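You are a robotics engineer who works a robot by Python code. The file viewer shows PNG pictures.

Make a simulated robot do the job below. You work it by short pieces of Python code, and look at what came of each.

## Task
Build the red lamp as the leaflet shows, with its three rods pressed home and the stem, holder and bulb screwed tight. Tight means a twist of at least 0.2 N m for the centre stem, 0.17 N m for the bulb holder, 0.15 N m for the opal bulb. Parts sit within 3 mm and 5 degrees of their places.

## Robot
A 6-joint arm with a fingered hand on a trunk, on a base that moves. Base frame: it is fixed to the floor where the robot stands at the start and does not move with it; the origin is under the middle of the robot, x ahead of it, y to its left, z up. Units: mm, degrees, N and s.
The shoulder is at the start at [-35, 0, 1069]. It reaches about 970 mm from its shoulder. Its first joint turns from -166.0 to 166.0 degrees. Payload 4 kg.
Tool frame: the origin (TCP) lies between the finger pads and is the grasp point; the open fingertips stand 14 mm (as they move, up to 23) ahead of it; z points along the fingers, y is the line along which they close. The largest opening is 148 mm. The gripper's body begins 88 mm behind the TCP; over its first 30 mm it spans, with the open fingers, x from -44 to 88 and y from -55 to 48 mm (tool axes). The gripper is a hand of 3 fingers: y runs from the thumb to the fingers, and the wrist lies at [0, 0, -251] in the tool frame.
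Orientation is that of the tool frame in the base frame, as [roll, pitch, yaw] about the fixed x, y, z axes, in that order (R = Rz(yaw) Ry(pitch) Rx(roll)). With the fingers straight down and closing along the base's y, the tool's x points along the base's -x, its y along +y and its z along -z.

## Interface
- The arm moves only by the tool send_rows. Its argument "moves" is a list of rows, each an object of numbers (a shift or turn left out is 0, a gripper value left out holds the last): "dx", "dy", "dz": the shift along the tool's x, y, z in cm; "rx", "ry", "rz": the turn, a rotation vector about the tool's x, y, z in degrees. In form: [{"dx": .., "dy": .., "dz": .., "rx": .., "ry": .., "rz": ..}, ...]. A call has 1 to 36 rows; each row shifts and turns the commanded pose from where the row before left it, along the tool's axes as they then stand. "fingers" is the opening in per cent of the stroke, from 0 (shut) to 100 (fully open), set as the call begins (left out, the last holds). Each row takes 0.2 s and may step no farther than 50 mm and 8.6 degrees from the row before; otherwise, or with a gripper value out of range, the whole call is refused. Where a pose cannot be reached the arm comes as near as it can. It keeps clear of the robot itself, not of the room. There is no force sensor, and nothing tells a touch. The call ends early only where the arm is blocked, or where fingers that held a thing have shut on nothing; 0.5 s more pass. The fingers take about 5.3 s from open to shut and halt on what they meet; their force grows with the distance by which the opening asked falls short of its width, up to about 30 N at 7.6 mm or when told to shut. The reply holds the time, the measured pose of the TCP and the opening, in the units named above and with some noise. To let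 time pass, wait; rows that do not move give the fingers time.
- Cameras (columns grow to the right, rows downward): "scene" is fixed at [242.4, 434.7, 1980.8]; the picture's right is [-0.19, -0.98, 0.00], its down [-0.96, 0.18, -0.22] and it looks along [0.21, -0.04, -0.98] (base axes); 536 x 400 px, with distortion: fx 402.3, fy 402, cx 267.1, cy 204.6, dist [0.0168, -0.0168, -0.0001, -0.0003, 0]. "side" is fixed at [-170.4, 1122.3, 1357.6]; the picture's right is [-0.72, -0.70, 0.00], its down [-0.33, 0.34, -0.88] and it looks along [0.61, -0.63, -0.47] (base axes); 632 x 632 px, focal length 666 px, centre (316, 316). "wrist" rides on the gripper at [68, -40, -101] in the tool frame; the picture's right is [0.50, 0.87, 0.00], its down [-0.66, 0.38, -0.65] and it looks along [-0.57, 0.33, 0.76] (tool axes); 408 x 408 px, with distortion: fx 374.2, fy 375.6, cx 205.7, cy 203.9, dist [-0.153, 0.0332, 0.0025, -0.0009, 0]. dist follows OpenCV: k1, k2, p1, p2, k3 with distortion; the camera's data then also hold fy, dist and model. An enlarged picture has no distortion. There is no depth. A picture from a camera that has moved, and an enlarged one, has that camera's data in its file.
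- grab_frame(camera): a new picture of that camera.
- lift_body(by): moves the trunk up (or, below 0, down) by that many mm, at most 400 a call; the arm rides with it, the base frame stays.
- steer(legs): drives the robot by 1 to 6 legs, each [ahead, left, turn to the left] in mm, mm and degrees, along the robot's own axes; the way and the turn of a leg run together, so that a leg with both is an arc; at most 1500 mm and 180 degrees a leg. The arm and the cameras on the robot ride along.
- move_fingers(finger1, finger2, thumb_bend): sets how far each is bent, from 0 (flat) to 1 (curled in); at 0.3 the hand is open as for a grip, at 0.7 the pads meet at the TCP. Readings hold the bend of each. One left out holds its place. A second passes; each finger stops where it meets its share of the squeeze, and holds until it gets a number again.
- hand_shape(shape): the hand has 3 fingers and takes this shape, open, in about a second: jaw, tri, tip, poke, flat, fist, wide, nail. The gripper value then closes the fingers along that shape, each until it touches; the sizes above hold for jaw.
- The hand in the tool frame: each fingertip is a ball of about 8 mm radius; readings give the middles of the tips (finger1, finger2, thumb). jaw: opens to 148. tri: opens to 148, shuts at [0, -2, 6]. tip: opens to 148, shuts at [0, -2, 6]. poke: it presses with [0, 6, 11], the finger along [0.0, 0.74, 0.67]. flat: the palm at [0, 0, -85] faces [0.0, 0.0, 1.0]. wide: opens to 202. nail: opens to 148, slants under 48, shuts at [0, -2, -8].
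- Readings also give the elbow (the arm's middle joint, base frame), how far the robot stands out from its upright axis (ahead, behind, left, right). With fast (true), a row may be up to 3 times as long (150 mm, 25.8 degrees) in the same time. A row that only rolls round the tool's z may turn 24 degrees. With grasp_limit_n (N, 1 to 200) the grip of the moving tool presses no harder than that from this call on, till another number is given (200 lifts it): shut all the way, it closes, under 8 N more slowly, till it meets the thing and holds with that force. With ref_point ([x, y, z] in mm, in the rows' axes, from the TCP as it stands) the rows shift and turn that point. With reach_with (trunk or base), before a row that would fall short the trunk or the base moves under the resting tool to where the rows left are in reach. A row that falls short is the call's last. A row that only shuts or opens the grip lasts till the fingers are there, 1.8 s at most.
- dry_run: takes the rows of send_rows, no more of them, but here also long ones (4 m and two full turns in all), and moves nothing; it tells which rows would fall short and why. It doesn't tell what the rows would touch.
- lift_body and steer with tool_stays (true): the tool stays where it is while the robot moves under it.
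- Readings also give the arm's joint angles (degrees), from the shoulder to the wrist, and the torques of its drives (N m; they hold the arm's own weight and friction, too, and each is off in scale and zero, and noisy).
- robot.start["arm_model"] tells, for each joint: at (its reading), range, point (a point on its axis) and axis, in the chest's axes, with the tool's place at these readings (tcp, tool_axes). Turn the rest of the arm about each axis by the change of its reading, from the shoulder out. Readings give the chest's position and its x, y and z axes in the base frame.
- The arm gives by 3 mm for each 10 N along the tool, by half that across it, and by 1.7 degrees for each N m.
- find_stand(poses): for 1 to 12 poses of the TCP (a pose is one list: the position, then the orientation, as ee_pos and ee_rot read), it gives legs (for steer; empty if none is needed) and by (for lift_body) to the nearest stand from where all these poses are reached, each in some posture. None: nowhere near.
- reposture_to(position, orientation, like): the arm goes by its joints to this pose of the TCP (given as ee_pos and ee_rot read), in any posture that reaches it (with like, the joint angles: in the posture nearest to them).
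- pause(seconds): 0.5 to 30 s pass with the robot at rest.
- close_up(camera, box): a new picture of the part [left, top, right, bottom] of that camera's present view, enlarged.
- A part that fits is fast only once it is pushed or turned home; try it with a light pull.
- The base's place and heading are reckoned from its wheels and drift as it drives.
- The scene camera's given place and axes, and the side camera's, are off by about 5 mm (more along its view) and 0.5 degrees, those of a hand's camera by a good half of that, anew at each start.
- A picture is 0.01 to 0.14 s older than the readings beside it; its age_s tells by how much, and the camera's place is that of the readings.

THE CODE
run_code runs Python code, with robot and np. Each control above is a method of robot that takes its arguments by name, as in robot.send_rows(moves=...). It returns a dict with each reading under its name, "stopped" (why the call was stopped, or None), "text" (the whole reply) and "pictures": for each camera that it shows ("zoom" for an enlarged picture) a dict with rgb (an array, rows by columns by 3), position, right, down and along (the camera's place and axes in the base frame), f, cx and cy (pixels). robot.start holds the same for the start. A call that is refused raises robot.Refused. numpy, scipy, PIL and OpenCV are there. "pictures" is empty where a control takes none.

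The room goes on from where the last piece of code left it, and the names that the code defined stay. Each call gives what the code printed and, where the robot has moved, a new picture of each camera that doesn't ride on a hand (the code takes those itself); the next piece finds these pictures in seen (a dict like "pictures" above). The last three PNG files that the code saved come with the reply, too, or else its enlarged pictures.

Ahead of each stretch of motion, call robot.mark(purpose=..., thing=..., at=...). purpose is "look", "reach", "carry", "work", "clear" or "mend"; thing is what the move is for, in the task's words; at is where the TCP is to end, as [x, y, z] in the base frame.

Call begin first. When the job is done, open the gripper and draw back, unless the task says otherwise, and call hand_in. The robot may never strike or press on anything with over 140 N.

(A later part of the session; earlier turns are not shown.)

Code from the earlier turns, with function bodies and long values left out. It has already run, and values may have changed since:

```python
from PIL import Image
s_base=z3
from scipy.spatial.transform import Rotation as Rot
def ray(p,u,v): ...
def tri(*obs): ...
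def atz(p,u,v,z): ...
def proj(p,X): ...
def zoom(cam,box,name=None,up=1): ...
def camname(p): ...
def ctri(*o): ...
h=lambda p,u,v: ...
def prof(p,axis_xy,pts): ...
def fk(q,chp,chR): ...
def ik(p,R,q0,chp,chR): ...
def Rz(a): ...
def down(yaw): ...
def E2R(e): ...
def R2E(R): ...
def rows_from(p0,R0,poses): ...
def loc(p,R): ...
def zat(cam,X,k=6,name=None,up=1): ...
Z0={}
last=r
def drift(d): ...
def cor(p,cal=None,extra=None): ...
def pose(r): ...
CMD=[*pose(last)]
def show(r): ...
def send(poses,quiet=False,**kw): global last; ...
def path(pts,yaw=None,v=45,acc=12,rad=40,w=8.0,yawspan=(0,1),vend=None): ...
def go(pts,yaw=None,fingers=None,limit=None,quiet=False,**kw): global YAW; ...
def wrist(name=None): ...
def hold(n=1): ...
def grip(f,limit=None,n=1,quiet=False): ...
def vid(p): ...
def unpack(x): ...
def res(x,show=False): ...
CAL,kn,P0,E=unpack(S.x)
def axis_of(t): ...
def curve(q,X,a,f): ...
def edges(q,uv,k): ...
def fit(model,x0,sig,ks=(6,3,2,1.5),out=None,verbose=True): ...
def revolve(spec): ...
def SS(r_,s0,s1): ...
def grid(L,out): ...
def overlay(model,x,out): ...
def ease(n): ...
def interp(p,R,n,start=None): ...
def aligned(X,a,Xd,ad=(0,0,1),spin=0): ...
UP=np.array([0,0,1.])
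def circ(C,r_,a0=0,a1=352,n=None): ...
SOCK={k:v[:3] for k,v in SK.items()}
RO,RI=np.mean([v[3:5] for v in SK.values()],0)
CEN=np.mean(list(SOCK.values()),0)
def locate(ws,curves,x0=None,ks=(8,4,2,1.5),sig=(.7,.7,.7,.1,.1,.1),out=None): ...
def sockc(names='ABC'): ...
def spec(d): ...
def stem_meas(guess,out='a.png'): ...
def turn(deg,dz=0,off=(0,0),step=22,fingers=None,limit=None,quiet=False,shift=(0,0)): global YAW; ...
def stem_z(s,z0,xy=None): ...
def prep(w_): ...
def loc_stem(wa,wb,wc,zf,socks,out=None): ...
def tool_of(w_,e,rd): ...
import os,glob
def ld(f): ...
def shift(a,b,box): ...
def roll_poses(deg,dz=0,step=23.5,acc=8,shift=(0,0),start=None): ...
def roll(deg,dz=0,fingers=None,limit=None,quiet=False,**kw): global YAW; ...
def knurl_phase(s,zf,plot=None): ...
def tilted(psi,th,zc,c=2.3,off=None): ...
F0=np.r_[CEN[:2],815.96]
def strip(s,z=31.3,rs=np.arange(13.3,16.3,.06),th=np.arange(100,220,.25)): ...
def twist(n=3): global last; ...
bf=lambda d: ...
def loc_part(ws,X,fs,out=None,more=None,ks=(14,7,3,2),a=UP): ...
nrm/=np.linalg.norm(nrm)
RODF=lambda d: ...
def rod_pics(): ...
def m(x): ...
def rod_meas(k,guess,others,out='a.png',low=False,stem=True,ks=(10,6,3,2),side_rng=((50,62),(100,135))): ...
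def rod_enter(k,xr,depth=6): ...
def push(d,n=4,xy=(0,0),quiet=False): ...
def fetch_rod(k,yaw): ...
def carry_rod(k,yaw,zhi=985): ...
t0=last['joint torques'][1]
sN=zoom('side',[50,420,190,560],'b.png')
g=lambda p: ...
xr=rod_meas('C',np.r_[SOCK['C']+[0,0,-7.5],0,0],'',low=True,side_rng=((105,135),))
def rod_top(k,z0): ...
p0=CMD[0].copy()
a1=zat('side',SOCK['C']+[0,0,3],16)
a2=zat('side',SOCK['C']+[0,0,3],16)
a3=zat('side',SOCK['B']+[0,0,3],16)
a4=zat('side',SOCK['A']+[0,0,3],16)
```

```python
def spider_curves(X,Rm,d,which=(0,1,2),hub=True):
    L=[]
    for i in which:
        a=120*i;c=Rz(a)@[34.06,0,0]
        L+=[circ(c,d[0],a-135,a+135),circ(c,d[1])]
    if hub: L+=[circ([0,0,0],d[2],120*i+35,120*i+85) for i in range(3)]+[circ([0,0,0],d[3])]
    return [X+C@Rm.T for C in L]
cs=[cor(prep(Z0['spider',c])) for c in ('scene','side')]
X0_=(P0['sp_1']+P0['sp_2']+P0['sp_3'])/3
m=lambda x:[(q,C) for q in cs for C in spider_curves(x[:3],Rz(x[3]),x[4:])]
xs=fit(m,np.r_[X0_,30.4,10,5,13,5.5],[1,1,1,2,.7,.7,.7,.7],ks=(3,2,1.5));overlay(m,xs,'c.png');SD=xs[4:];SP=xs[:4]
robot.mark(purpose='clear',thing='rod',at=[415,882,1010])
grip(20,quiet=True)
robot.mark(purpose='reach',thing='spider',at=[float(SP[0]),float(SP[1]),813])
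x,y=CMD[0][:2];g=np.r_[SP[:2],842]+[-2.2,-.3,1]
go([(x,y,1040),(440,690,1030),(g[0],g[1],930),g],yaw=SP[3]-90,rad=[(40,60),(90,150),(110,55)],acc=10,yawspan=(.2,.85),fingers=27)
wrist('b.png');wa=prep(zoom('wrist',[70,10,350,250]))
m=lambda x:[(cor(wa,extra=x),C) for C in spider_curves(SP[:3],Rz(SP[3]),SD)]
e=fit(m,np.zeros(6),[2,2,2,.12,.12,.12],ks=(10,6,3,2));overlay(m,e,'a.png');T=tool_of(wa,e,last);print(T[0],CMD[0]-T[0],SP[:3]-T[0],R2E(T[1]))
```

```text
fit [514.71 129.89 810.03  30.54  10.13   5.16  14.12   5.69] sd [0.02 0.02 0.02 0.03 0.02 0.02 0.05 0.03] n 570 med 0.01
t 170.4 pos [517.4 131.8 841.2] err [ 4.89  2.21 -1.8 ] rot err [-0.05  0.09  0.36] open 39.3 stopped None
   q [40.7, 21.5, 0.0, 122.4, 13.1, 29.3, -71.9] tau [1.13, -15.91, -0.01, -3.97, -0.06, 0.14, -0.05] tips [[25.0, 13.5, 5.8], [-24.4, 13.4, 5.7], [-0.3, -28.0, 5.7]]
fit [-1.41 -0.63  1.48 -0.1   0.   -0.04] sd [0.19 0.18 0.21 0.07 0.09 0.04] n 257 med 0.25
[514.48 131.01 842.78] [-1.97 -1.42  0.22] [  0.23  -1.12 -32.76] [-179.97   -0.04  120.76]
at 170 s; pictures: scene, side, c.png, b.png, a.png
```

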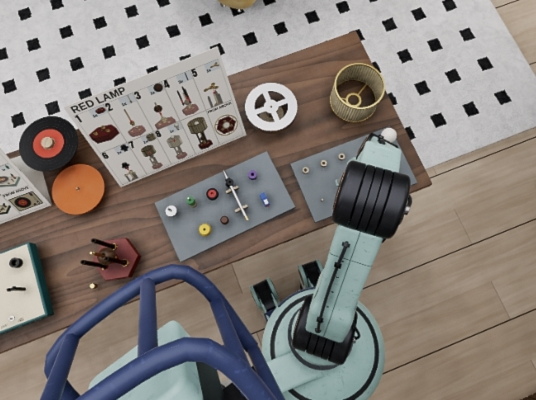

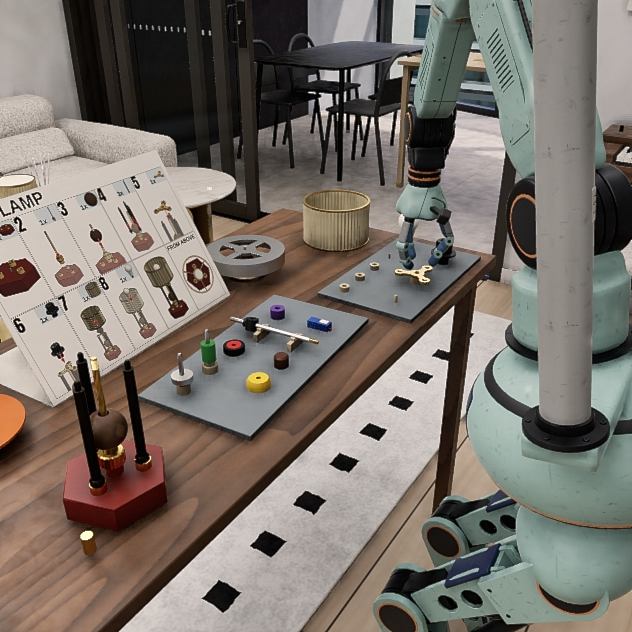

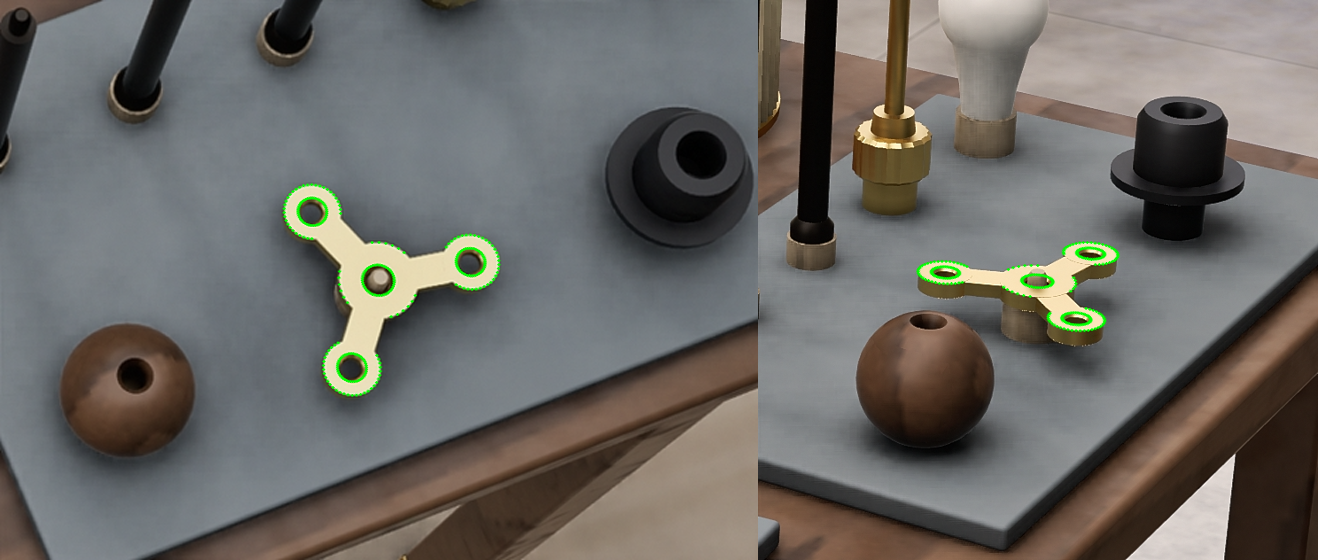

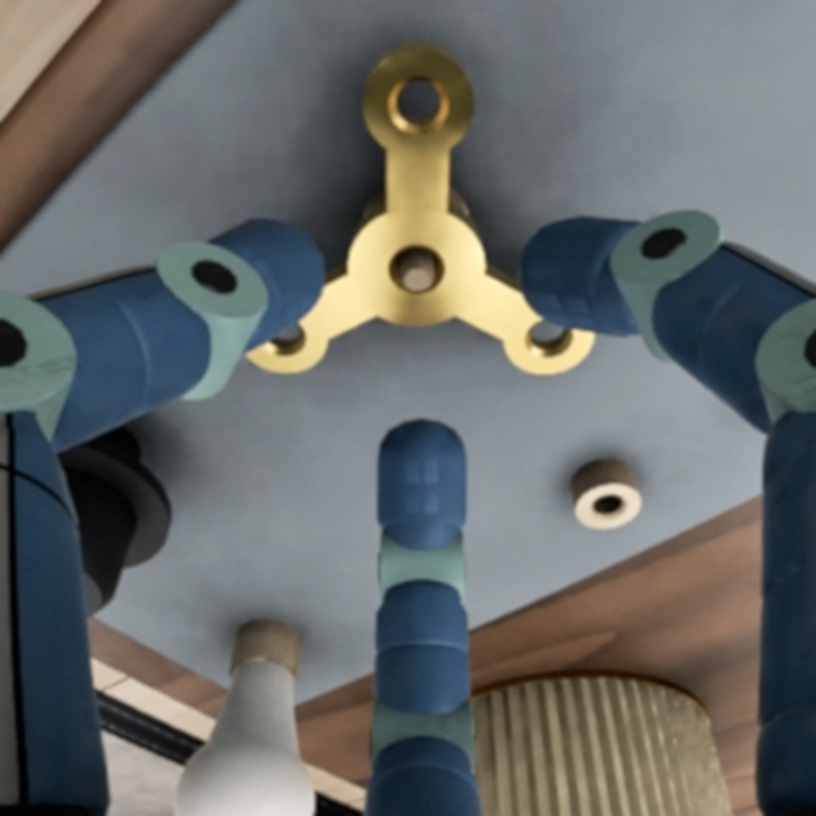

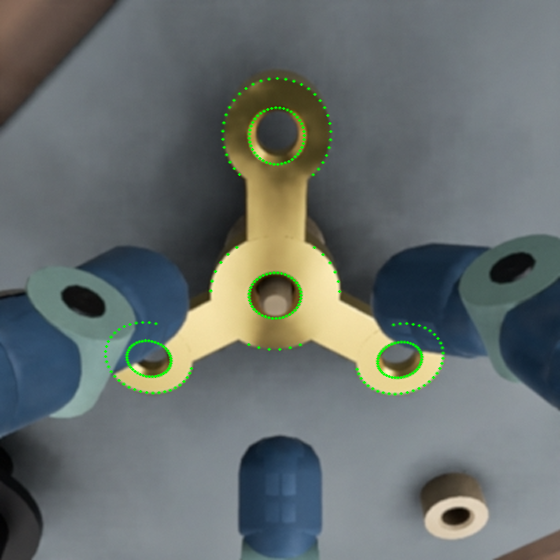

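```python
go([CMD[0]+[.2,-1.1,-29.2]],v=15,acc=7)
grip(0,limit=14,n=2)
assert 20<last['opening']<30
robot.mark(purpose='carry',thing='spider',at=[430.8,852.3,965])
x,y=CMD[0][:2]
go([(x,y,900),(445,700,1025),(431.6,851.1,1025),(431.6,851.1,993)],yaw=27.8,rad=[(60,80),(150,70),(70,22)],acc=8,yawspan=(.08,.85))
wrist('b.png');wa=prep(zoom('wrist',[50,10,370,290]));ws=prep(zoom('wrist',[115,0,305,130]));s17=prep(zat('side',np.r_[CEN[:2],975],6,'c.png'))
grid([wa['rgb'],ws['rgb']],'a.png')
```

```text
t 171.4 pos [518.  129.3 812. ] err [ 5.29  0.81 -1.8 ] rot err [-0.05  0.09  0.36] open 39.3 stopped None
   q [40.4, 25.6, 0.0, 122.3, 15.0, 25.3, -73.7] tau [2.05, -17.22, 0.06, -3.01, -0.04, 0.09, -0.09] tips [[25.0, 13.5, 5.8], [-24.4, 13.4, 5.7], [-0.3, -28.0, 5.7]]
t 172.9 pos [517.8 129.3 812.1] err [ 5.09  0.81 -1.7 ] rot err [-0.05  0.09  0.36] open 24.4 stopped None
   q [40.4, 25.6, 0.0, 122.4, 15.0, 25.2, -73.7] tau [1.72, -16.38, -0.28, -3.16, -0.1, 0.16, -0.08] tips [[16.2, 8.8, 5.9], [-15.7, 8.2, 5.6], [0.0, -19.1, 5.6]]
t 178.2 pos [432.2 852.5 992.4] err [ 0.6  1.4 -0.6] rot err [ 0.05 -0.31  0.3 ] open 23.3 stopped None
   q [-54.1, 31.1, 0.0, 76.1, -8.9, 67.0, -50.0] tau [-2.44, -21.73, 0.02, -6.4, -0.13, 0.09, -0.11] tips [[17.0, 10.3, 6.0], [-15.5, 10.7, 5.4], [0.1, -17.7, 5.1]]
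at 178 s; pictures: scene, side, b.png, c.png, a.png
```

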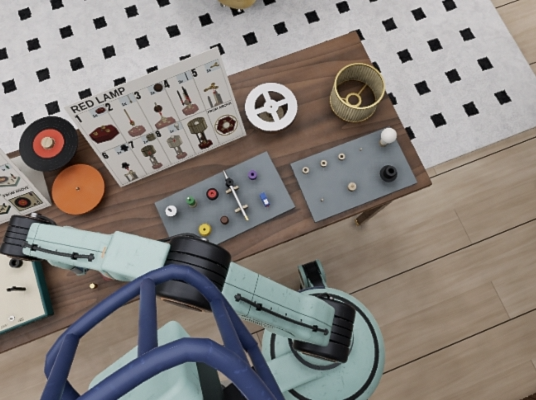

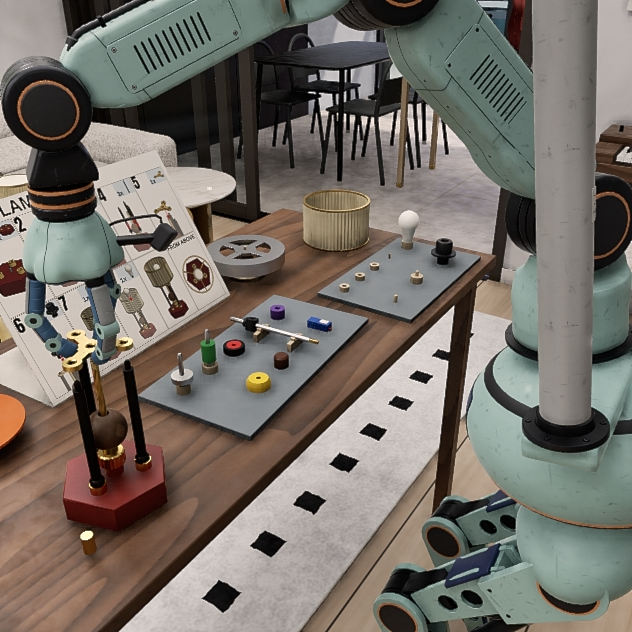

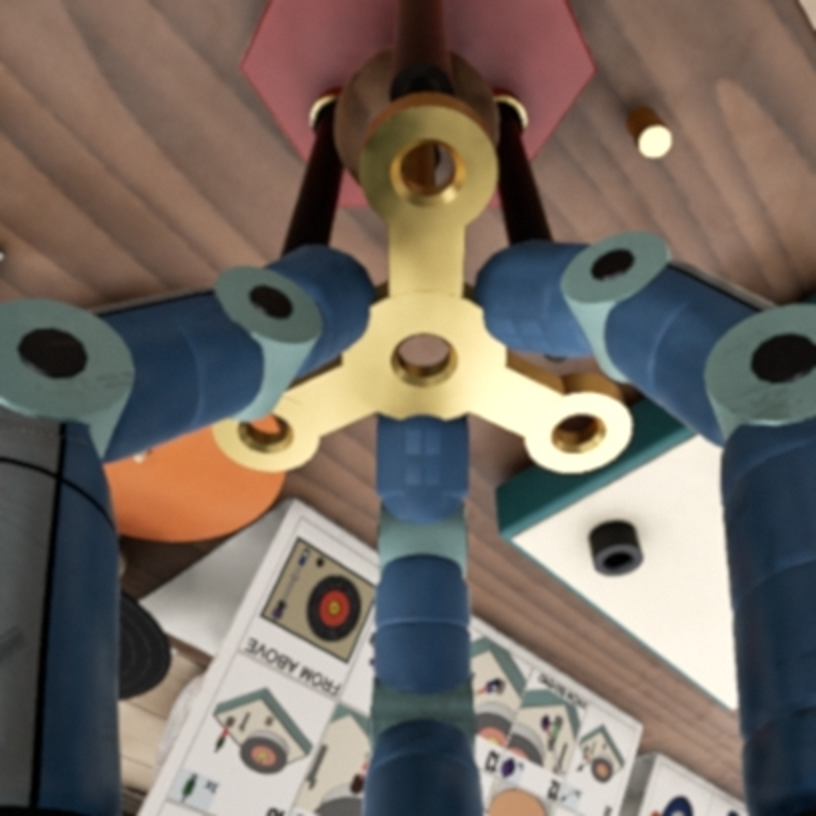

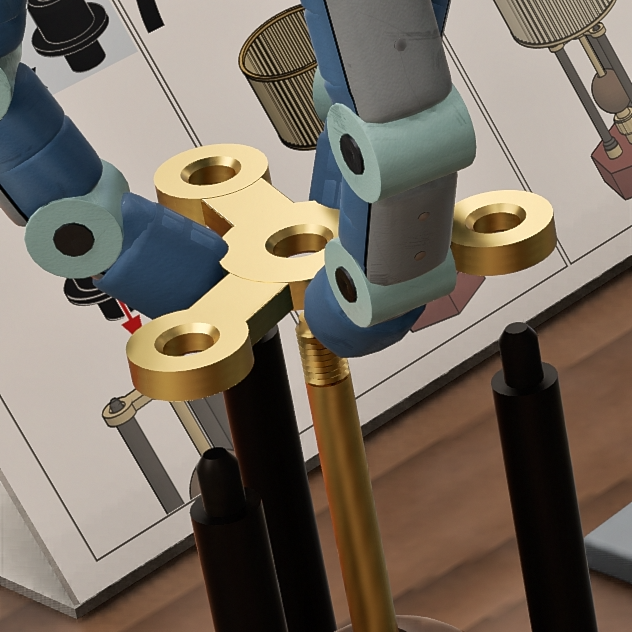

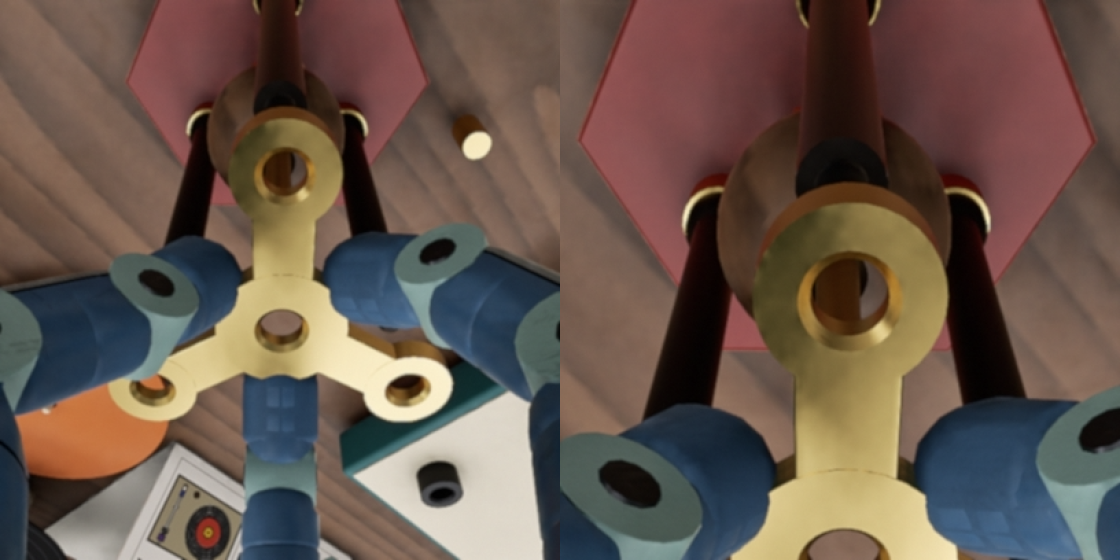

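```python
RF={k:np.r_[SOCK[k][:2],815.85] for k in 'ABC'};qs=cor(s17)
def Rxyz(x): return Rot.from_rotvec(np.radians([x[0],x[1],0])).as_matrix()@Rz(x[2])
def m(x):
    qa,qw=cor(wa,extra=x[:6]),cor(ws,extra=x[:6]);C=spider_curves(x[6:9],Rxyz(x[9:12]),SD)
    L=[(q,c) for q in (qa,qs) for c in C]
    L+=[(qw,curve(qw,RF[k],UP,f)) for k in 'AC' for f in SS(5.84,45,90)]+[(qw,curve(qw,RF['B'],UP,f)) for f in SS(5.84,40,135)+[('c',5.84,140.2,-100,100)]]
    L+=[(qw,curve(qw,SOCK['A'],UP,('c',RO,0,0,100))),(qw,curve(qw,SOCK['C'],UP,('c',RO,0,-100,0)))]
    L+=[(qs,curve(qs,RF[k],UP,f)) for k in 'BC' for f in SS(5.84,115,138)+[('c',5.84,140.2,-110,110)]]
    return L
x=fit(m,np.r_[-.8,-.3,0,0,0,0,CEN[:2],988,0,0,-2],[1.5,1.5,1.5,.15,.15,.15,3,3,3,3,3,3],ks=(12,6,3,2));overlay(m,x,'a.png')
T=tool_of(wa,x[:6],last);print(T[0],CMD[0]-T[0],'spider-centre',x[6:9]-CEN,x[8],'angles',x[9:]);xsp=x[6:]
c=x[6:9]+Rxyz(x[9:12])@Rz(120)@[34.06,0,0];fit(lambda t:[(qs,curve(qs,c,UP,('c',10.1,-t[0],-70,70)))],[7],[2],ks=(10,4,2))
```

```text
fit [ -0.29  -0.68  -3.01  -0.16   0.12   0.19 430.56 852.85 988.56  -0.92   0.05  -2.26] sd [0.08 0.08 0.06 0.02 0.03 0.03 0.05 0.03 0.03 0.04 0.04 0.04] n 602 med 0.31
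[430.92 852.78 989.02] [ 0.68 -1.68  3.98] spider-centre [ -0.2    0.5  161.43] 988.5617956035321 angles [-0.92  0.05 -2.26]
fit [5.19] sd [0.08] n 3 med 0.24
at 178 s; pictures: a.png
```

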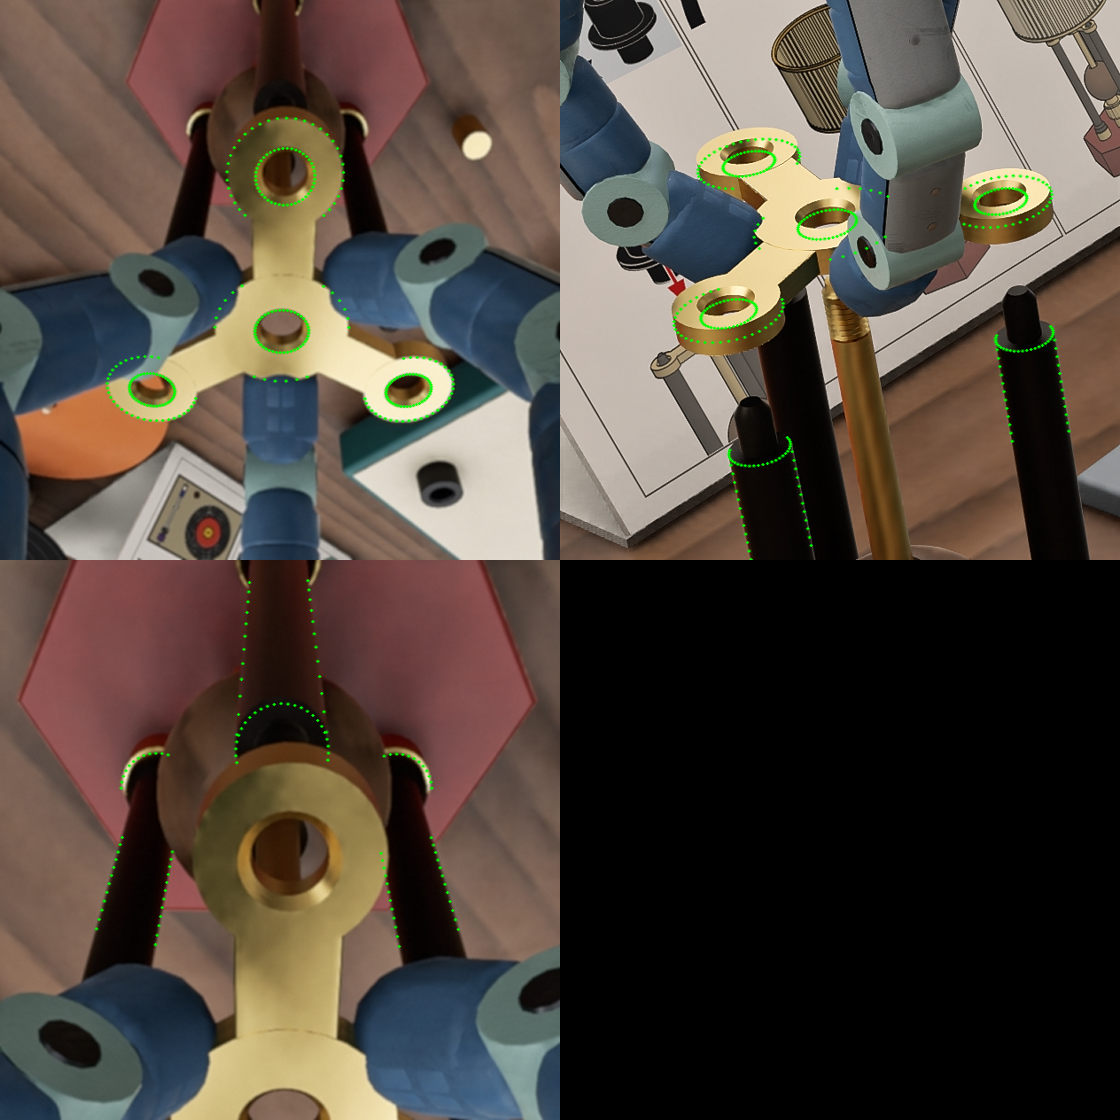

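```python
x=fit(m,np.r_[-.3,-.6,-.7,0,0,0,430.6,852.8,991,0,0,-2.2],[1.5,1.5,1.5,.15,.15,.15,3,3,3,3,3,3],ks=(6,4,3,2));overlay(m,x,'a.png')
T=tool_of(wa,x[:6],last);print(T[0],CMD[0]-T[0],'spider-centre',x[6:9]-CEN,x[8],'angles',x[9:]);xsp=x[6:]
c=x[6:9]+Rxyz(x[9:12])@Rz(120)@[34.06,0,0];fit(lambda t:[(qs,curve(qs,c,UP,('c',10.1,-t[0],-70,70)))],[6],[2],ks=(10,4,2))
```

```text
fit [ -0.81  -1.39  -0.23   0.11  -0.03   0.14 430.54 852.91 991.21   0.06  -0.51  -2.35] sd [0.07 0.06 0.05 0.02 0.02 0.03 0.04 0.02 0.02 0.03 0.02 0.03] n 765 med 0.25
[430.74 852.52 992.22] [ 0.86 -1.42  0.78] spider-centre [ -0.22   0.57 164.08] 991.2073855644863 angles [ 0.06 -0.51 -2.35]
fit [6.08] sd [0.04] n 17 med 0.46
at 178 s; pictures: a.png
```

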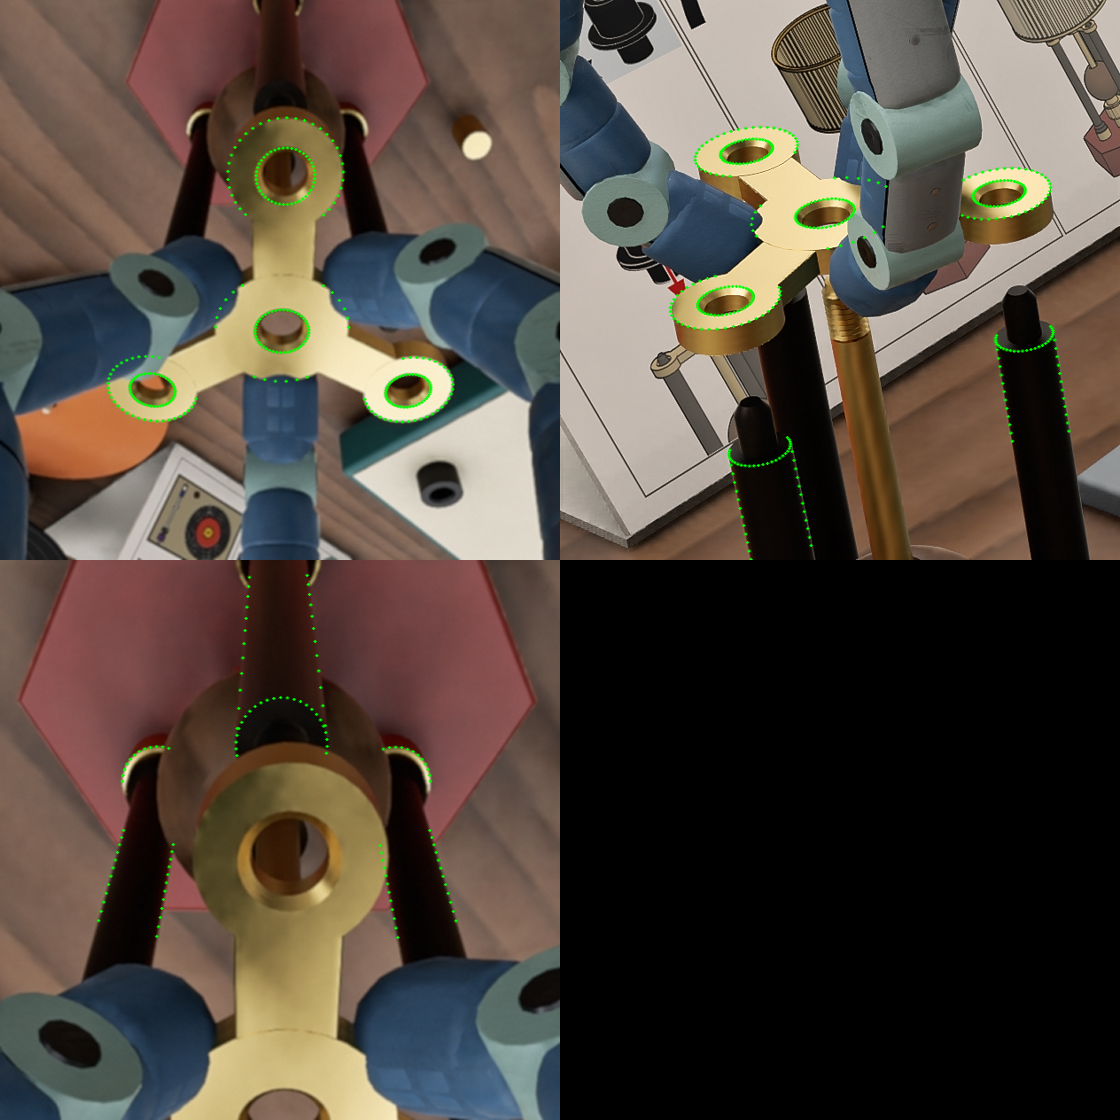

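```python
t0=last['joint torques'][1]
p,R=aligned(xsp[:3],Rxyz(xsp[3:])@UP,np.r_[CEN[:2],991.2],spin=.35)
send([(p+[0,0,-d],R) for d in (2,5,8,11,14,17)])
assert last['joint torques'][1]-t0<2.5
send([(p+[0,0,-d],R) for d in (19.5,22,24.5,27,29,30.3)])
s=prep(zat('side',np.r_[CEN[:2],965],6));qs=cor(s)
m=lambda x:[(qs,c) for c in spider_curves(np.r_[CEN[:2],x[0]],Rxyz(x[1:]),SD)]
x=fit(m,[962.2,0,0,-2],[3,2,2,2],ks=(6,3,2));Image.fromarray(s['rgb']).save('a.png')
```

```text
t 179.7 pos [431.9 851.7 973.3] err [ 0.07  1.16 -2.68] rot err [ 0.28 -0.28  0.35] open 23.3 stopped None
   q [-53.6, 32.1, 0.0, 77.7, -8.5, 64.6, -50.8] tau [-2.76, -21.25, 0.09, -6.06, -0.09, 0.15, -0.05] tips [[17.1, 10.1, 5.8], [-15.9, 10.8, 6.2], [0.1, -17.7, 5.1]]
t 181.4 pos [432.6 851.1 962.5] err [ 0.77  0.56 -0.18] rot err [ 0.37 -0.23  0.35] open 24.4 stopped None
   q [-53.4, 32.6, 0.0, 78.7, -8.6, 63.1, -50.8] tau [-2.59, -18.58, -0.03, -4.86, -0.05, -0.01, -0.08] tips [[15.5, 9.5, 6.6], [-15.4, 10.3, 6.7], [0.1, -17.7, 5.1]]
fit [962.08  -1.01   0.28  -3.27] sd [0.02 0.05 0.04 0.04] n 209 med 0.85
at 181 s; pictures: scene, side, a.png
```

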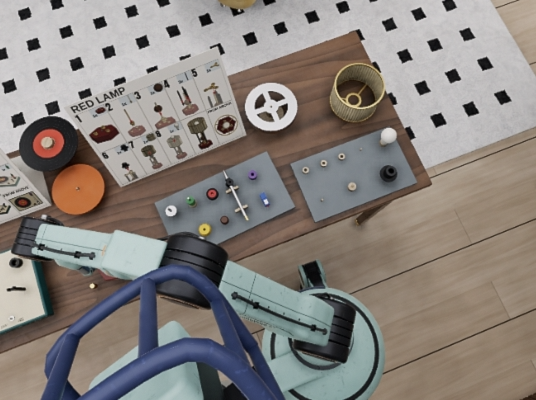

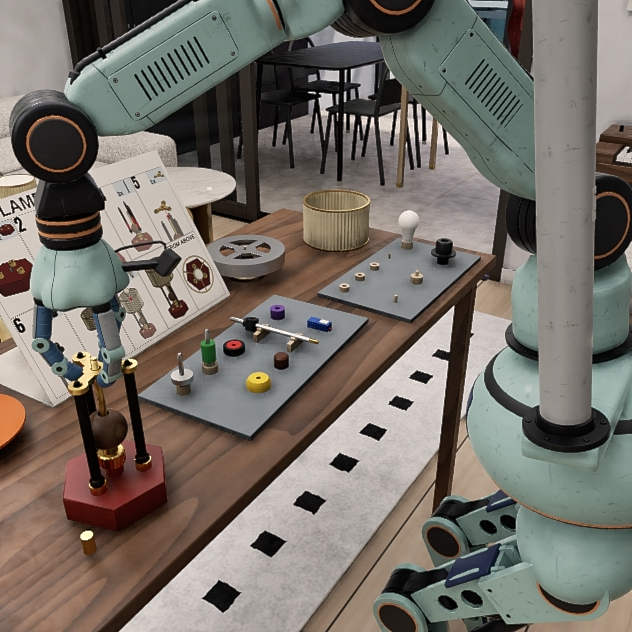

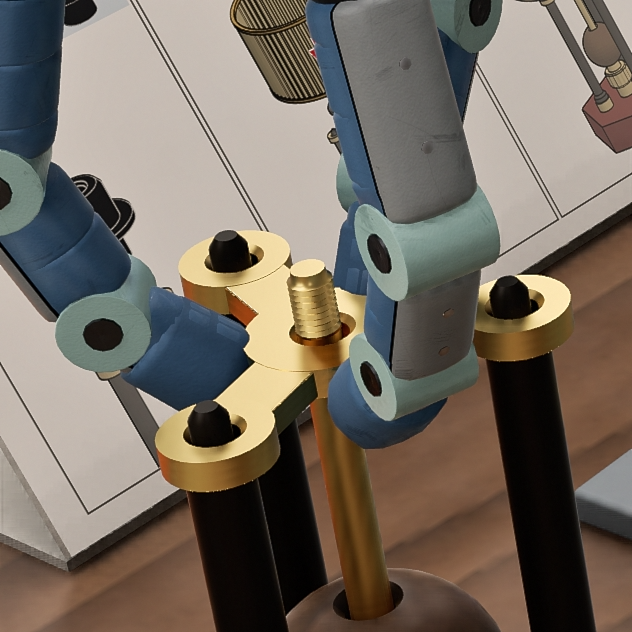

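```python
cs=[cor(prep(Z0['holder',c])) for c in ('scene','side','wrist')]
# heights from the holder's foot
def HF(d): return [('c',d[0],51,0,352),('c',d[1],51,0,352),('c',d[2],d[3],60,125),('c',d[2],d[3],-125,-60),('c',d[2],d[4],-70,70)]
m=lambda x:[(q,curve(q,x[:3],UP,f)) for q in cs for f in HF(x[3:])]+[(cs[1],curve(cs[1],x[:3],UP,f)) for f in SS(x[8],36,46)+SS(x[9],2,9)+[('c',x[9],x[10],-70,70)]]
xh=fit(m,np.r_[P0['holder']-[0,0,51],8.2,14.6,25.8,27,23.6,17.2,12,1],[1,1,1,.5,.5,.5,1,1,.5,.5,1],ks=(4,3,2));overlay(m,xh,'c.png');HD=xh[3:];HX=xh[:3]
robot.mark(purpose='clear',thing='spider',at=[431,851,1015])
grip(30,quiet=True)
robot.mark(purpose='reach',thing='bulb holder',at=[float(HX[0]),float(HX[1]),833.5])
x,y=CMD[0][:2];g=np.r_[HX[:2],872]+[-2.4,-.8,.5]
go([(x,y,1030),(470,600,1010),(g[0],g[1],950),g],yaw=15,rad=[(35,60),(90,150),(110,50)],acc=10,yawspan=(.2,.85))
wrist('b.png');wa=prep(zat('wrist',HX+[0,0,35],2.2))
T,e=loc_part([wa],HX,HF(HD),'a.png')
```

```text
fit [531.01  15.88 789.03   8.77  15.19  26.01  25.79  22.05  17.38  11.67   0.75] sd [0.02 0.02 0.03 0.03 0.03 0.04 0.08 0.07 0.04 0.04 0.06] n 394 med 0.25
t 188.0 pos [531.8  15.  871.2] err [ 3.19 -0.08 -1.3 ] rot err [ 0.25 -0.14  0.6 ] open 43.2 stopped None
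   q [52.1, 27.3, 0.0, 105.9, 12.0, 41.3, -155.5] tau [2.65, -18.61, -0.02, -4.25, 0.05, 0.1, -0.08] tips [[26.1, 15.0, 5.9], [-26.2, 15.4, 6.1], [-0.2, -30.3, 5.6]]
fit [-1.26 -1.33  1.73  0.09 -0.06  0.  ] sd [0.19 0.19 0.12 0.06 0.06 0.1 ] n 121 med 0.26
true tcp [530.8   15.39 873.01] cmd-true [-2.19 -0.31 -0.51] part-tcp [  0.21   0.49 -83.99]
at 188 s; pictures: scene, side, c.png, b.png, a.png
```

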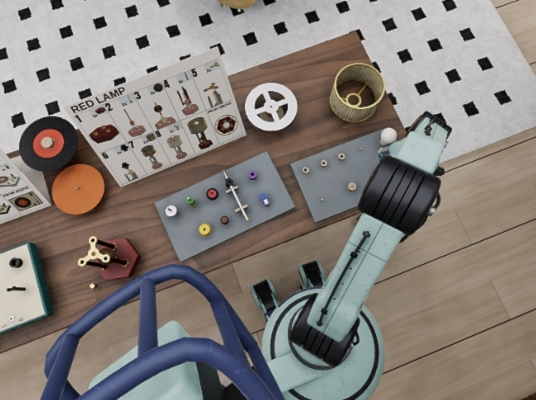

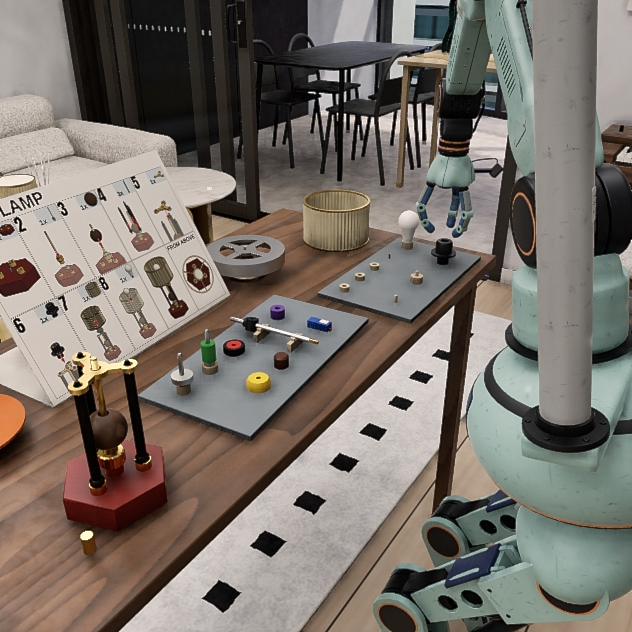

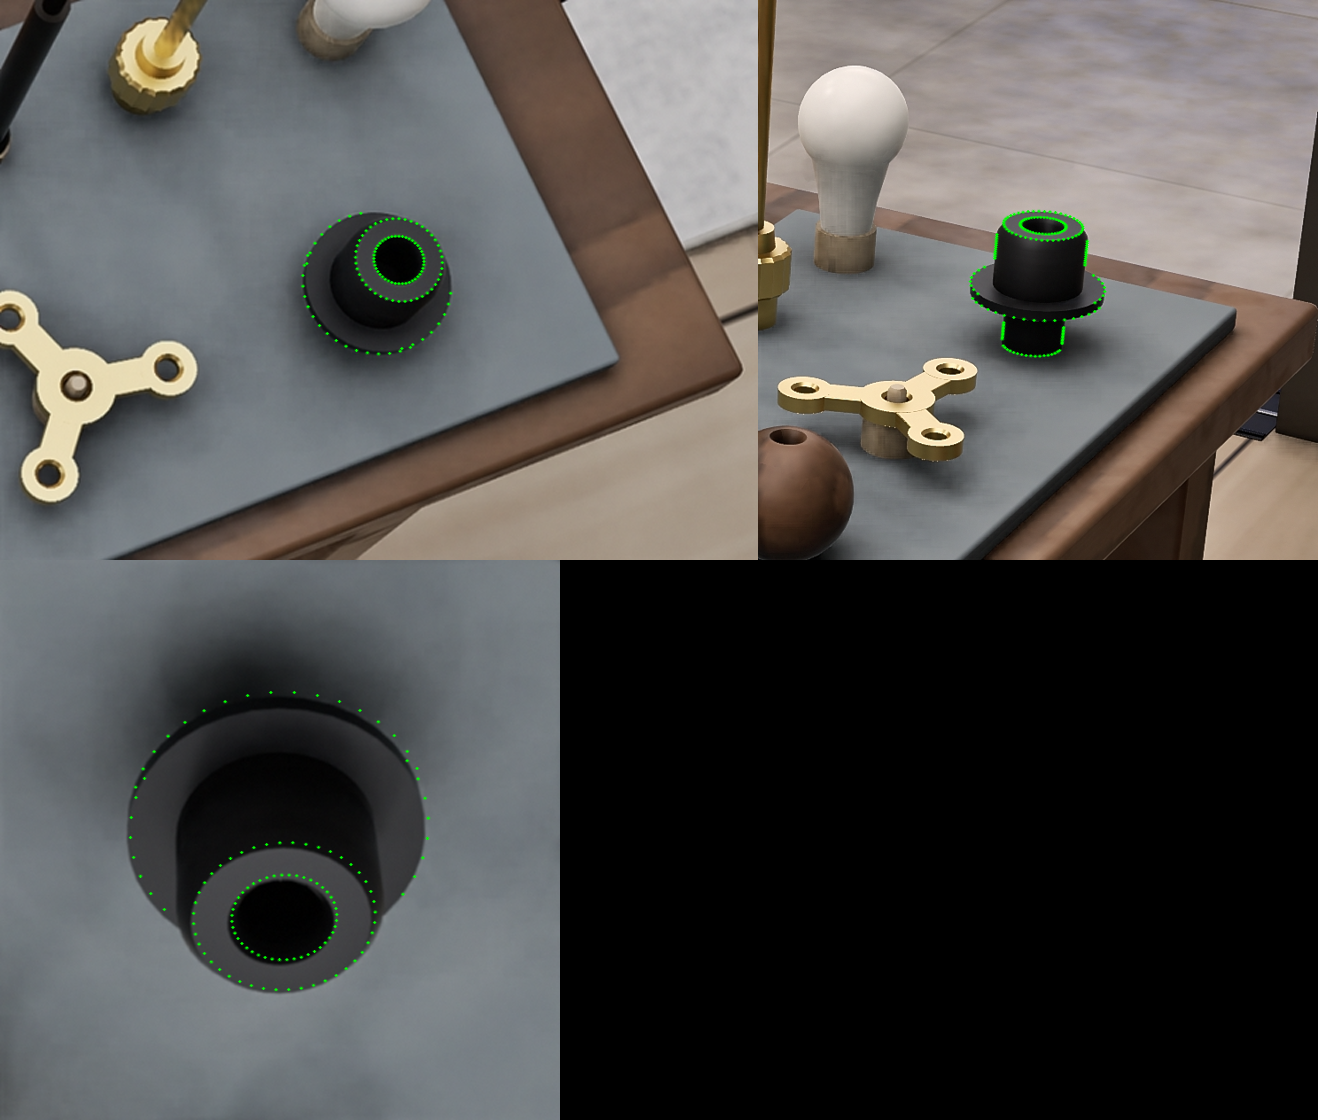

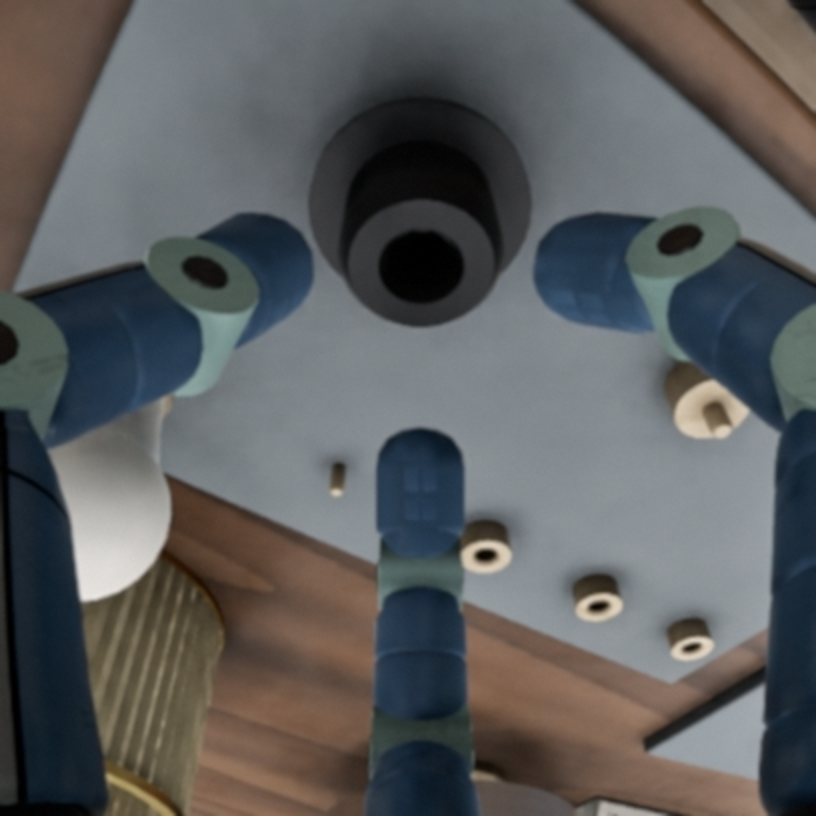

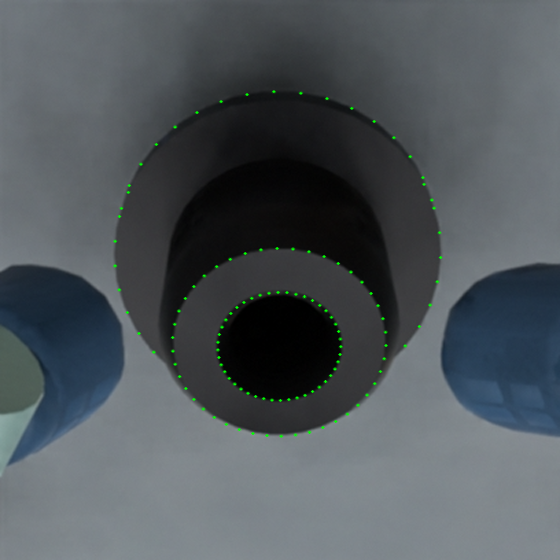

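```python
go([CMD[0]+[.2,.4,-39.3]],v=18,acc=8)
grip(0,limit=20,n=2)
assert 28<last['opening']<37
robot.mark(purpose='carry',thing='bulb holder',at=[430.8,852.3,1012])
x,y=CMD[0][:2]
go([(x,y,920),(445,700,1058),(431.4,851.0,1058),(431.4,851.0,1026)],yaw=143,rad=[(60,80),(150,70),(70,22)],acc=8,yawspan=(.06,.88))
wrist('b.png')
HEXV=[np.r_[CEN[:2],815.5]+Rz(-32+60*i)@[64.3,0,0] for i in range(6)]
def holder_meas(guess,out='a.png',ks=(12,6,3,2)):
    wa=prep(zoom('wrist',[100,60,320,280]));ws=prep(zoom('wrist',[105,0,315,130]));qs=cor(prep(zat('side',np.r_[CEN[:2],990],6)))
    def m(x):
        qa,qw=cor(wa,extra=x[:6]),cor(ws,extra=x[:6]);X=x[6:9];a=axis_of(x[9:11])
        L=[(qa,curve(qa,X,a,f)) for f in HF(HD)[:2]+[('c',HD[2],HD[4],-40,40)]]
        L+=[(qs,curve(qs,X,a,f)) for f in HF(HD)+SS(HD[6],2,9)+[('c',HD[6],HD[7],-70,70)]]
        L+=[(qw,curve(qw,RF['A'],UP,f)) for f in SS(5.84,60,125)]+[(qw,c) for c in spider_curves(np.r_[CEN[:2]+x[11:13],962.1],Rz(-2.5),SD,(0,),False)]
        L+=[(qs,c) for c in spider_curves(np.r_[CEN[:2]+x[11:13],962.1],Rz(-2.5),SD,(0,1,2),False)]
        return L
    x=fit(m,np.r_[-.8,-.5,0,0,0,0,guess,0,0],[1.5,1.5,1.5,.12,.12,.12,3,3,3,3,3,.3,.3],ks=ks);overlay(m,x,out)
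    T=tool_of(wa,x[:6],last);print('tcp',T[0],CMD[0]-T[0],'foot-centre',x[6:8]-CEN[:2],'z',x[8],'tilt',x[9:11]);return x[6:11]
xh2=holder_meas(np.r_[CEN[:2],981.5,0,0])
```

```text
t 189.4 pos [533.1  16.1 833.4] err [4.29 0.62 0.2 ] rot err [ 0.25 -0.14  0.5 ] open 43.2 stopped None
   q [51.4, 31.5, 0.0, 106.4, 13.2, 36.6, -156.3] tau [2.12, -18.48, -0.4, -4.43, -0.12, 0.06, -0.02] tips [[26.1, 15.0, 5.9], [-26.2, 15.4, 6.1], [-0.2, -30.3, 5.6]]
t 190.8 pos [533.1  16.1 833.3] err [4.29 0.62 0.1 ] rot err [ 0.25 -0.14  0.5 ] open 29.3 stopped None
   q [51.4, 31.5, 0.0, 106.4, 13.2, 36.6, -156.3] tau [2.37, -19.28, -0.04, -4.51, -0.01, 0.12, -0.07] tips [[18.4, 11.9, 6.6], [-19.6, 10.8, 5.3], [0.4, -21.4, 6.7]]
t 196.5 pos [ 433.   851.3 1023.2] err [ 1.6  0.3 -2.8] rot err [ 0.12 -0.34  0.4 ] open 29.2 stopped None
   q [-54.4, 29.6, 0.0, 73.6, -8.7, 71.1, -165.6] tau [-2.47, -21.1, -0.23, -6.54, -0.05, 0.08, -0.1] tips [[18.8, 11.0, 5.9], [-19.6, 10.8, 5.3], [0.4, -21.4, 6.7]]
fit [ -1.    -0.45   1.03   0.07   0.29  -0.24 430.78 850.39 980.57   0.23   0.5   -0.26  -0.76] sd [0.23 0.22 0.18 0.06 0.08 0.1  0.08 0.05 0.05 0.07 0.05 0.03 0.02] n 498 med 0.48
tcp [ 431.7   851.04 1024.51] [-0.3  -0.04  1.49] foot-centre [ 0.02 -1.96] z 980.573904094617 tilt [0.23 0.5 ]
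at 197 s; pictures: scene, side, b.png, a.png
```

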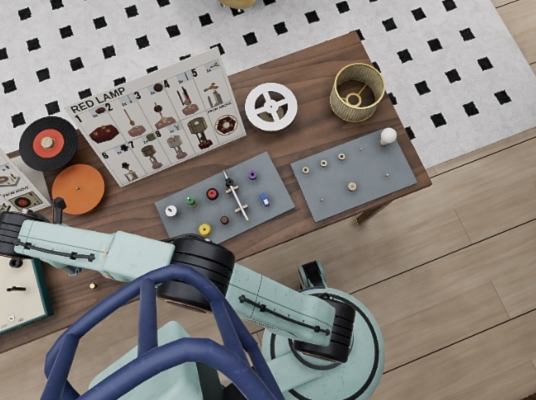

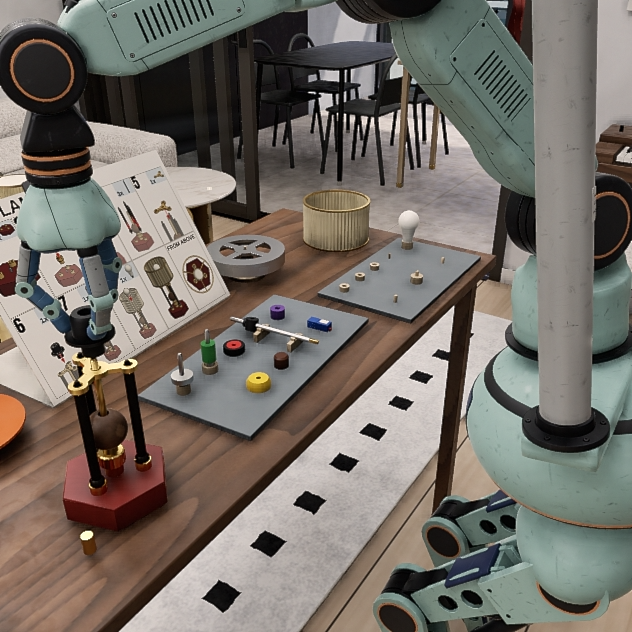

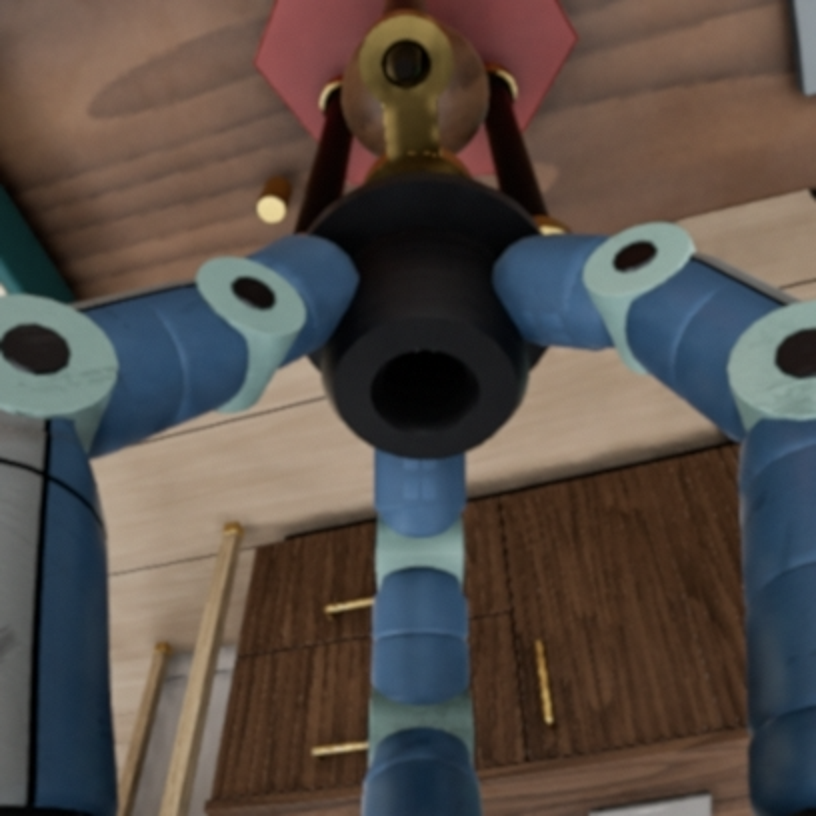

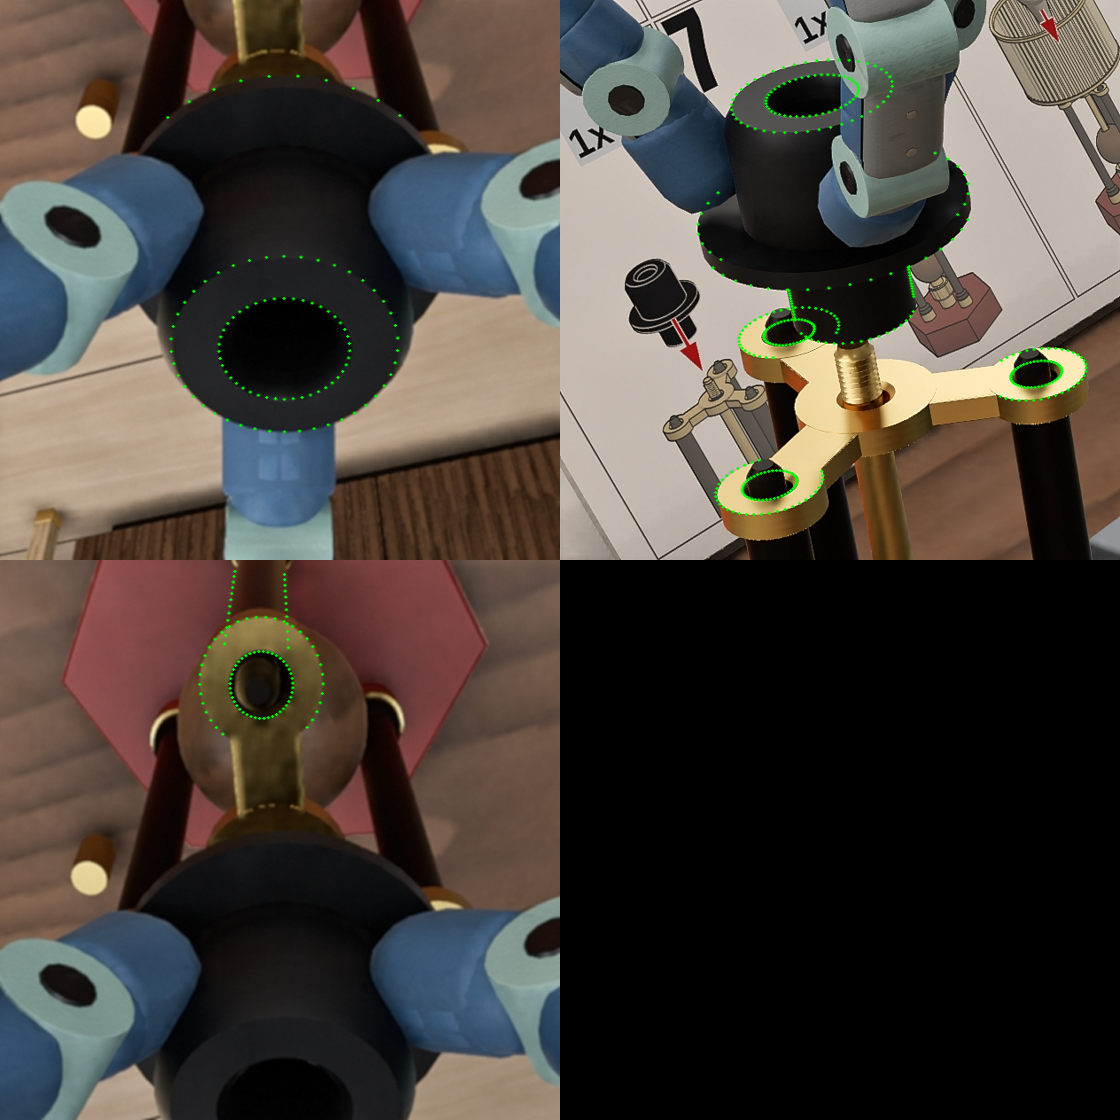

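```python
qs=cor(prep(zat('side',np.r_[CEN[:2],940],6)))
xs_=fit(lambda x:[(qs,curve(qs,F0+x[0]*nrm,UP,f)) for f in SS(4,100,128)],[0],[2],ks=(8,4,2));st=xs_[0]*nrm;print('stem lateral',st)
assert abs(xs_[0])<.8
p,R=aligned(xh2[:3],UP,np.r_[CEN[:2],978]+st+[-.1,-.2,0])
t0=last['joint torques'][1]
send(interp(p,R,2)+[(p+[0,0,-d],R) for d in (2,4,6,8)])
if last['joint torques'][1]-t0<2.5: push(6,3)
def holder_z(z0,name=None):
    qs=cor(prep(zat('side',np.r_[CEN[:2],980],6,name)))
    fs=[('c',HD[2],HD[4],-80,80),('c',HD[6],HD[7],-70,70)]+SS(HD[6],2,7)
    return fit(lambda x:[(qs,curve(qs,np.r_[CEN[:2],x[0]]+x[1]*nrm,UP,f)) for f in fs],[z0,0],[3,1],ks=(14,6,3,2))[0]
zh=holder_z(967,'a.png')
```

```text
fit [-0.] sd [0.03] n 24 med 0.75
stem lateral [-0. -0.  0.]
t 198.0 pos [ 431.9  853.9 1013.8] err [ 0.62  1.14 -1.63] rot err [ 0.2 -0.4  0.4] open 29.1 stopped None
   q [-54.4, 30.2, 0.0, 74.2, -8.7, 69.8, -165.5] tau [-2.3, -20.93, -0.13, -6.1, -0.06, 0.07, -0.08] tips [[18.8, 11.0, 5.9], [-19.6, 10.8, 5.3], [0.4, -21.4, 6.7]]
t 199.1 pos [ 432.9  852.9 1008.8] err [ 1.62  0.14 -0.63] rot err [ 0.12 -0.34  0.3 ] open 29.1 stopped None
   q [-54.4, 30.4, 0.0, 74.8, -8.8, 69.0, -165.3] tau [-3.43, -18.3, -0.29, -4.39, 0.41, 0.13, -0.05] tips [[20.0, 10.8, 6.1], [-18.7, 11.1, 4.4], [0.4, -21.4, 6.7]]
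fit [965.55  -0.11] sd [0.02 0.03] n 59 med 0.33
at 199 s; pictures: scene, side, a.png
```

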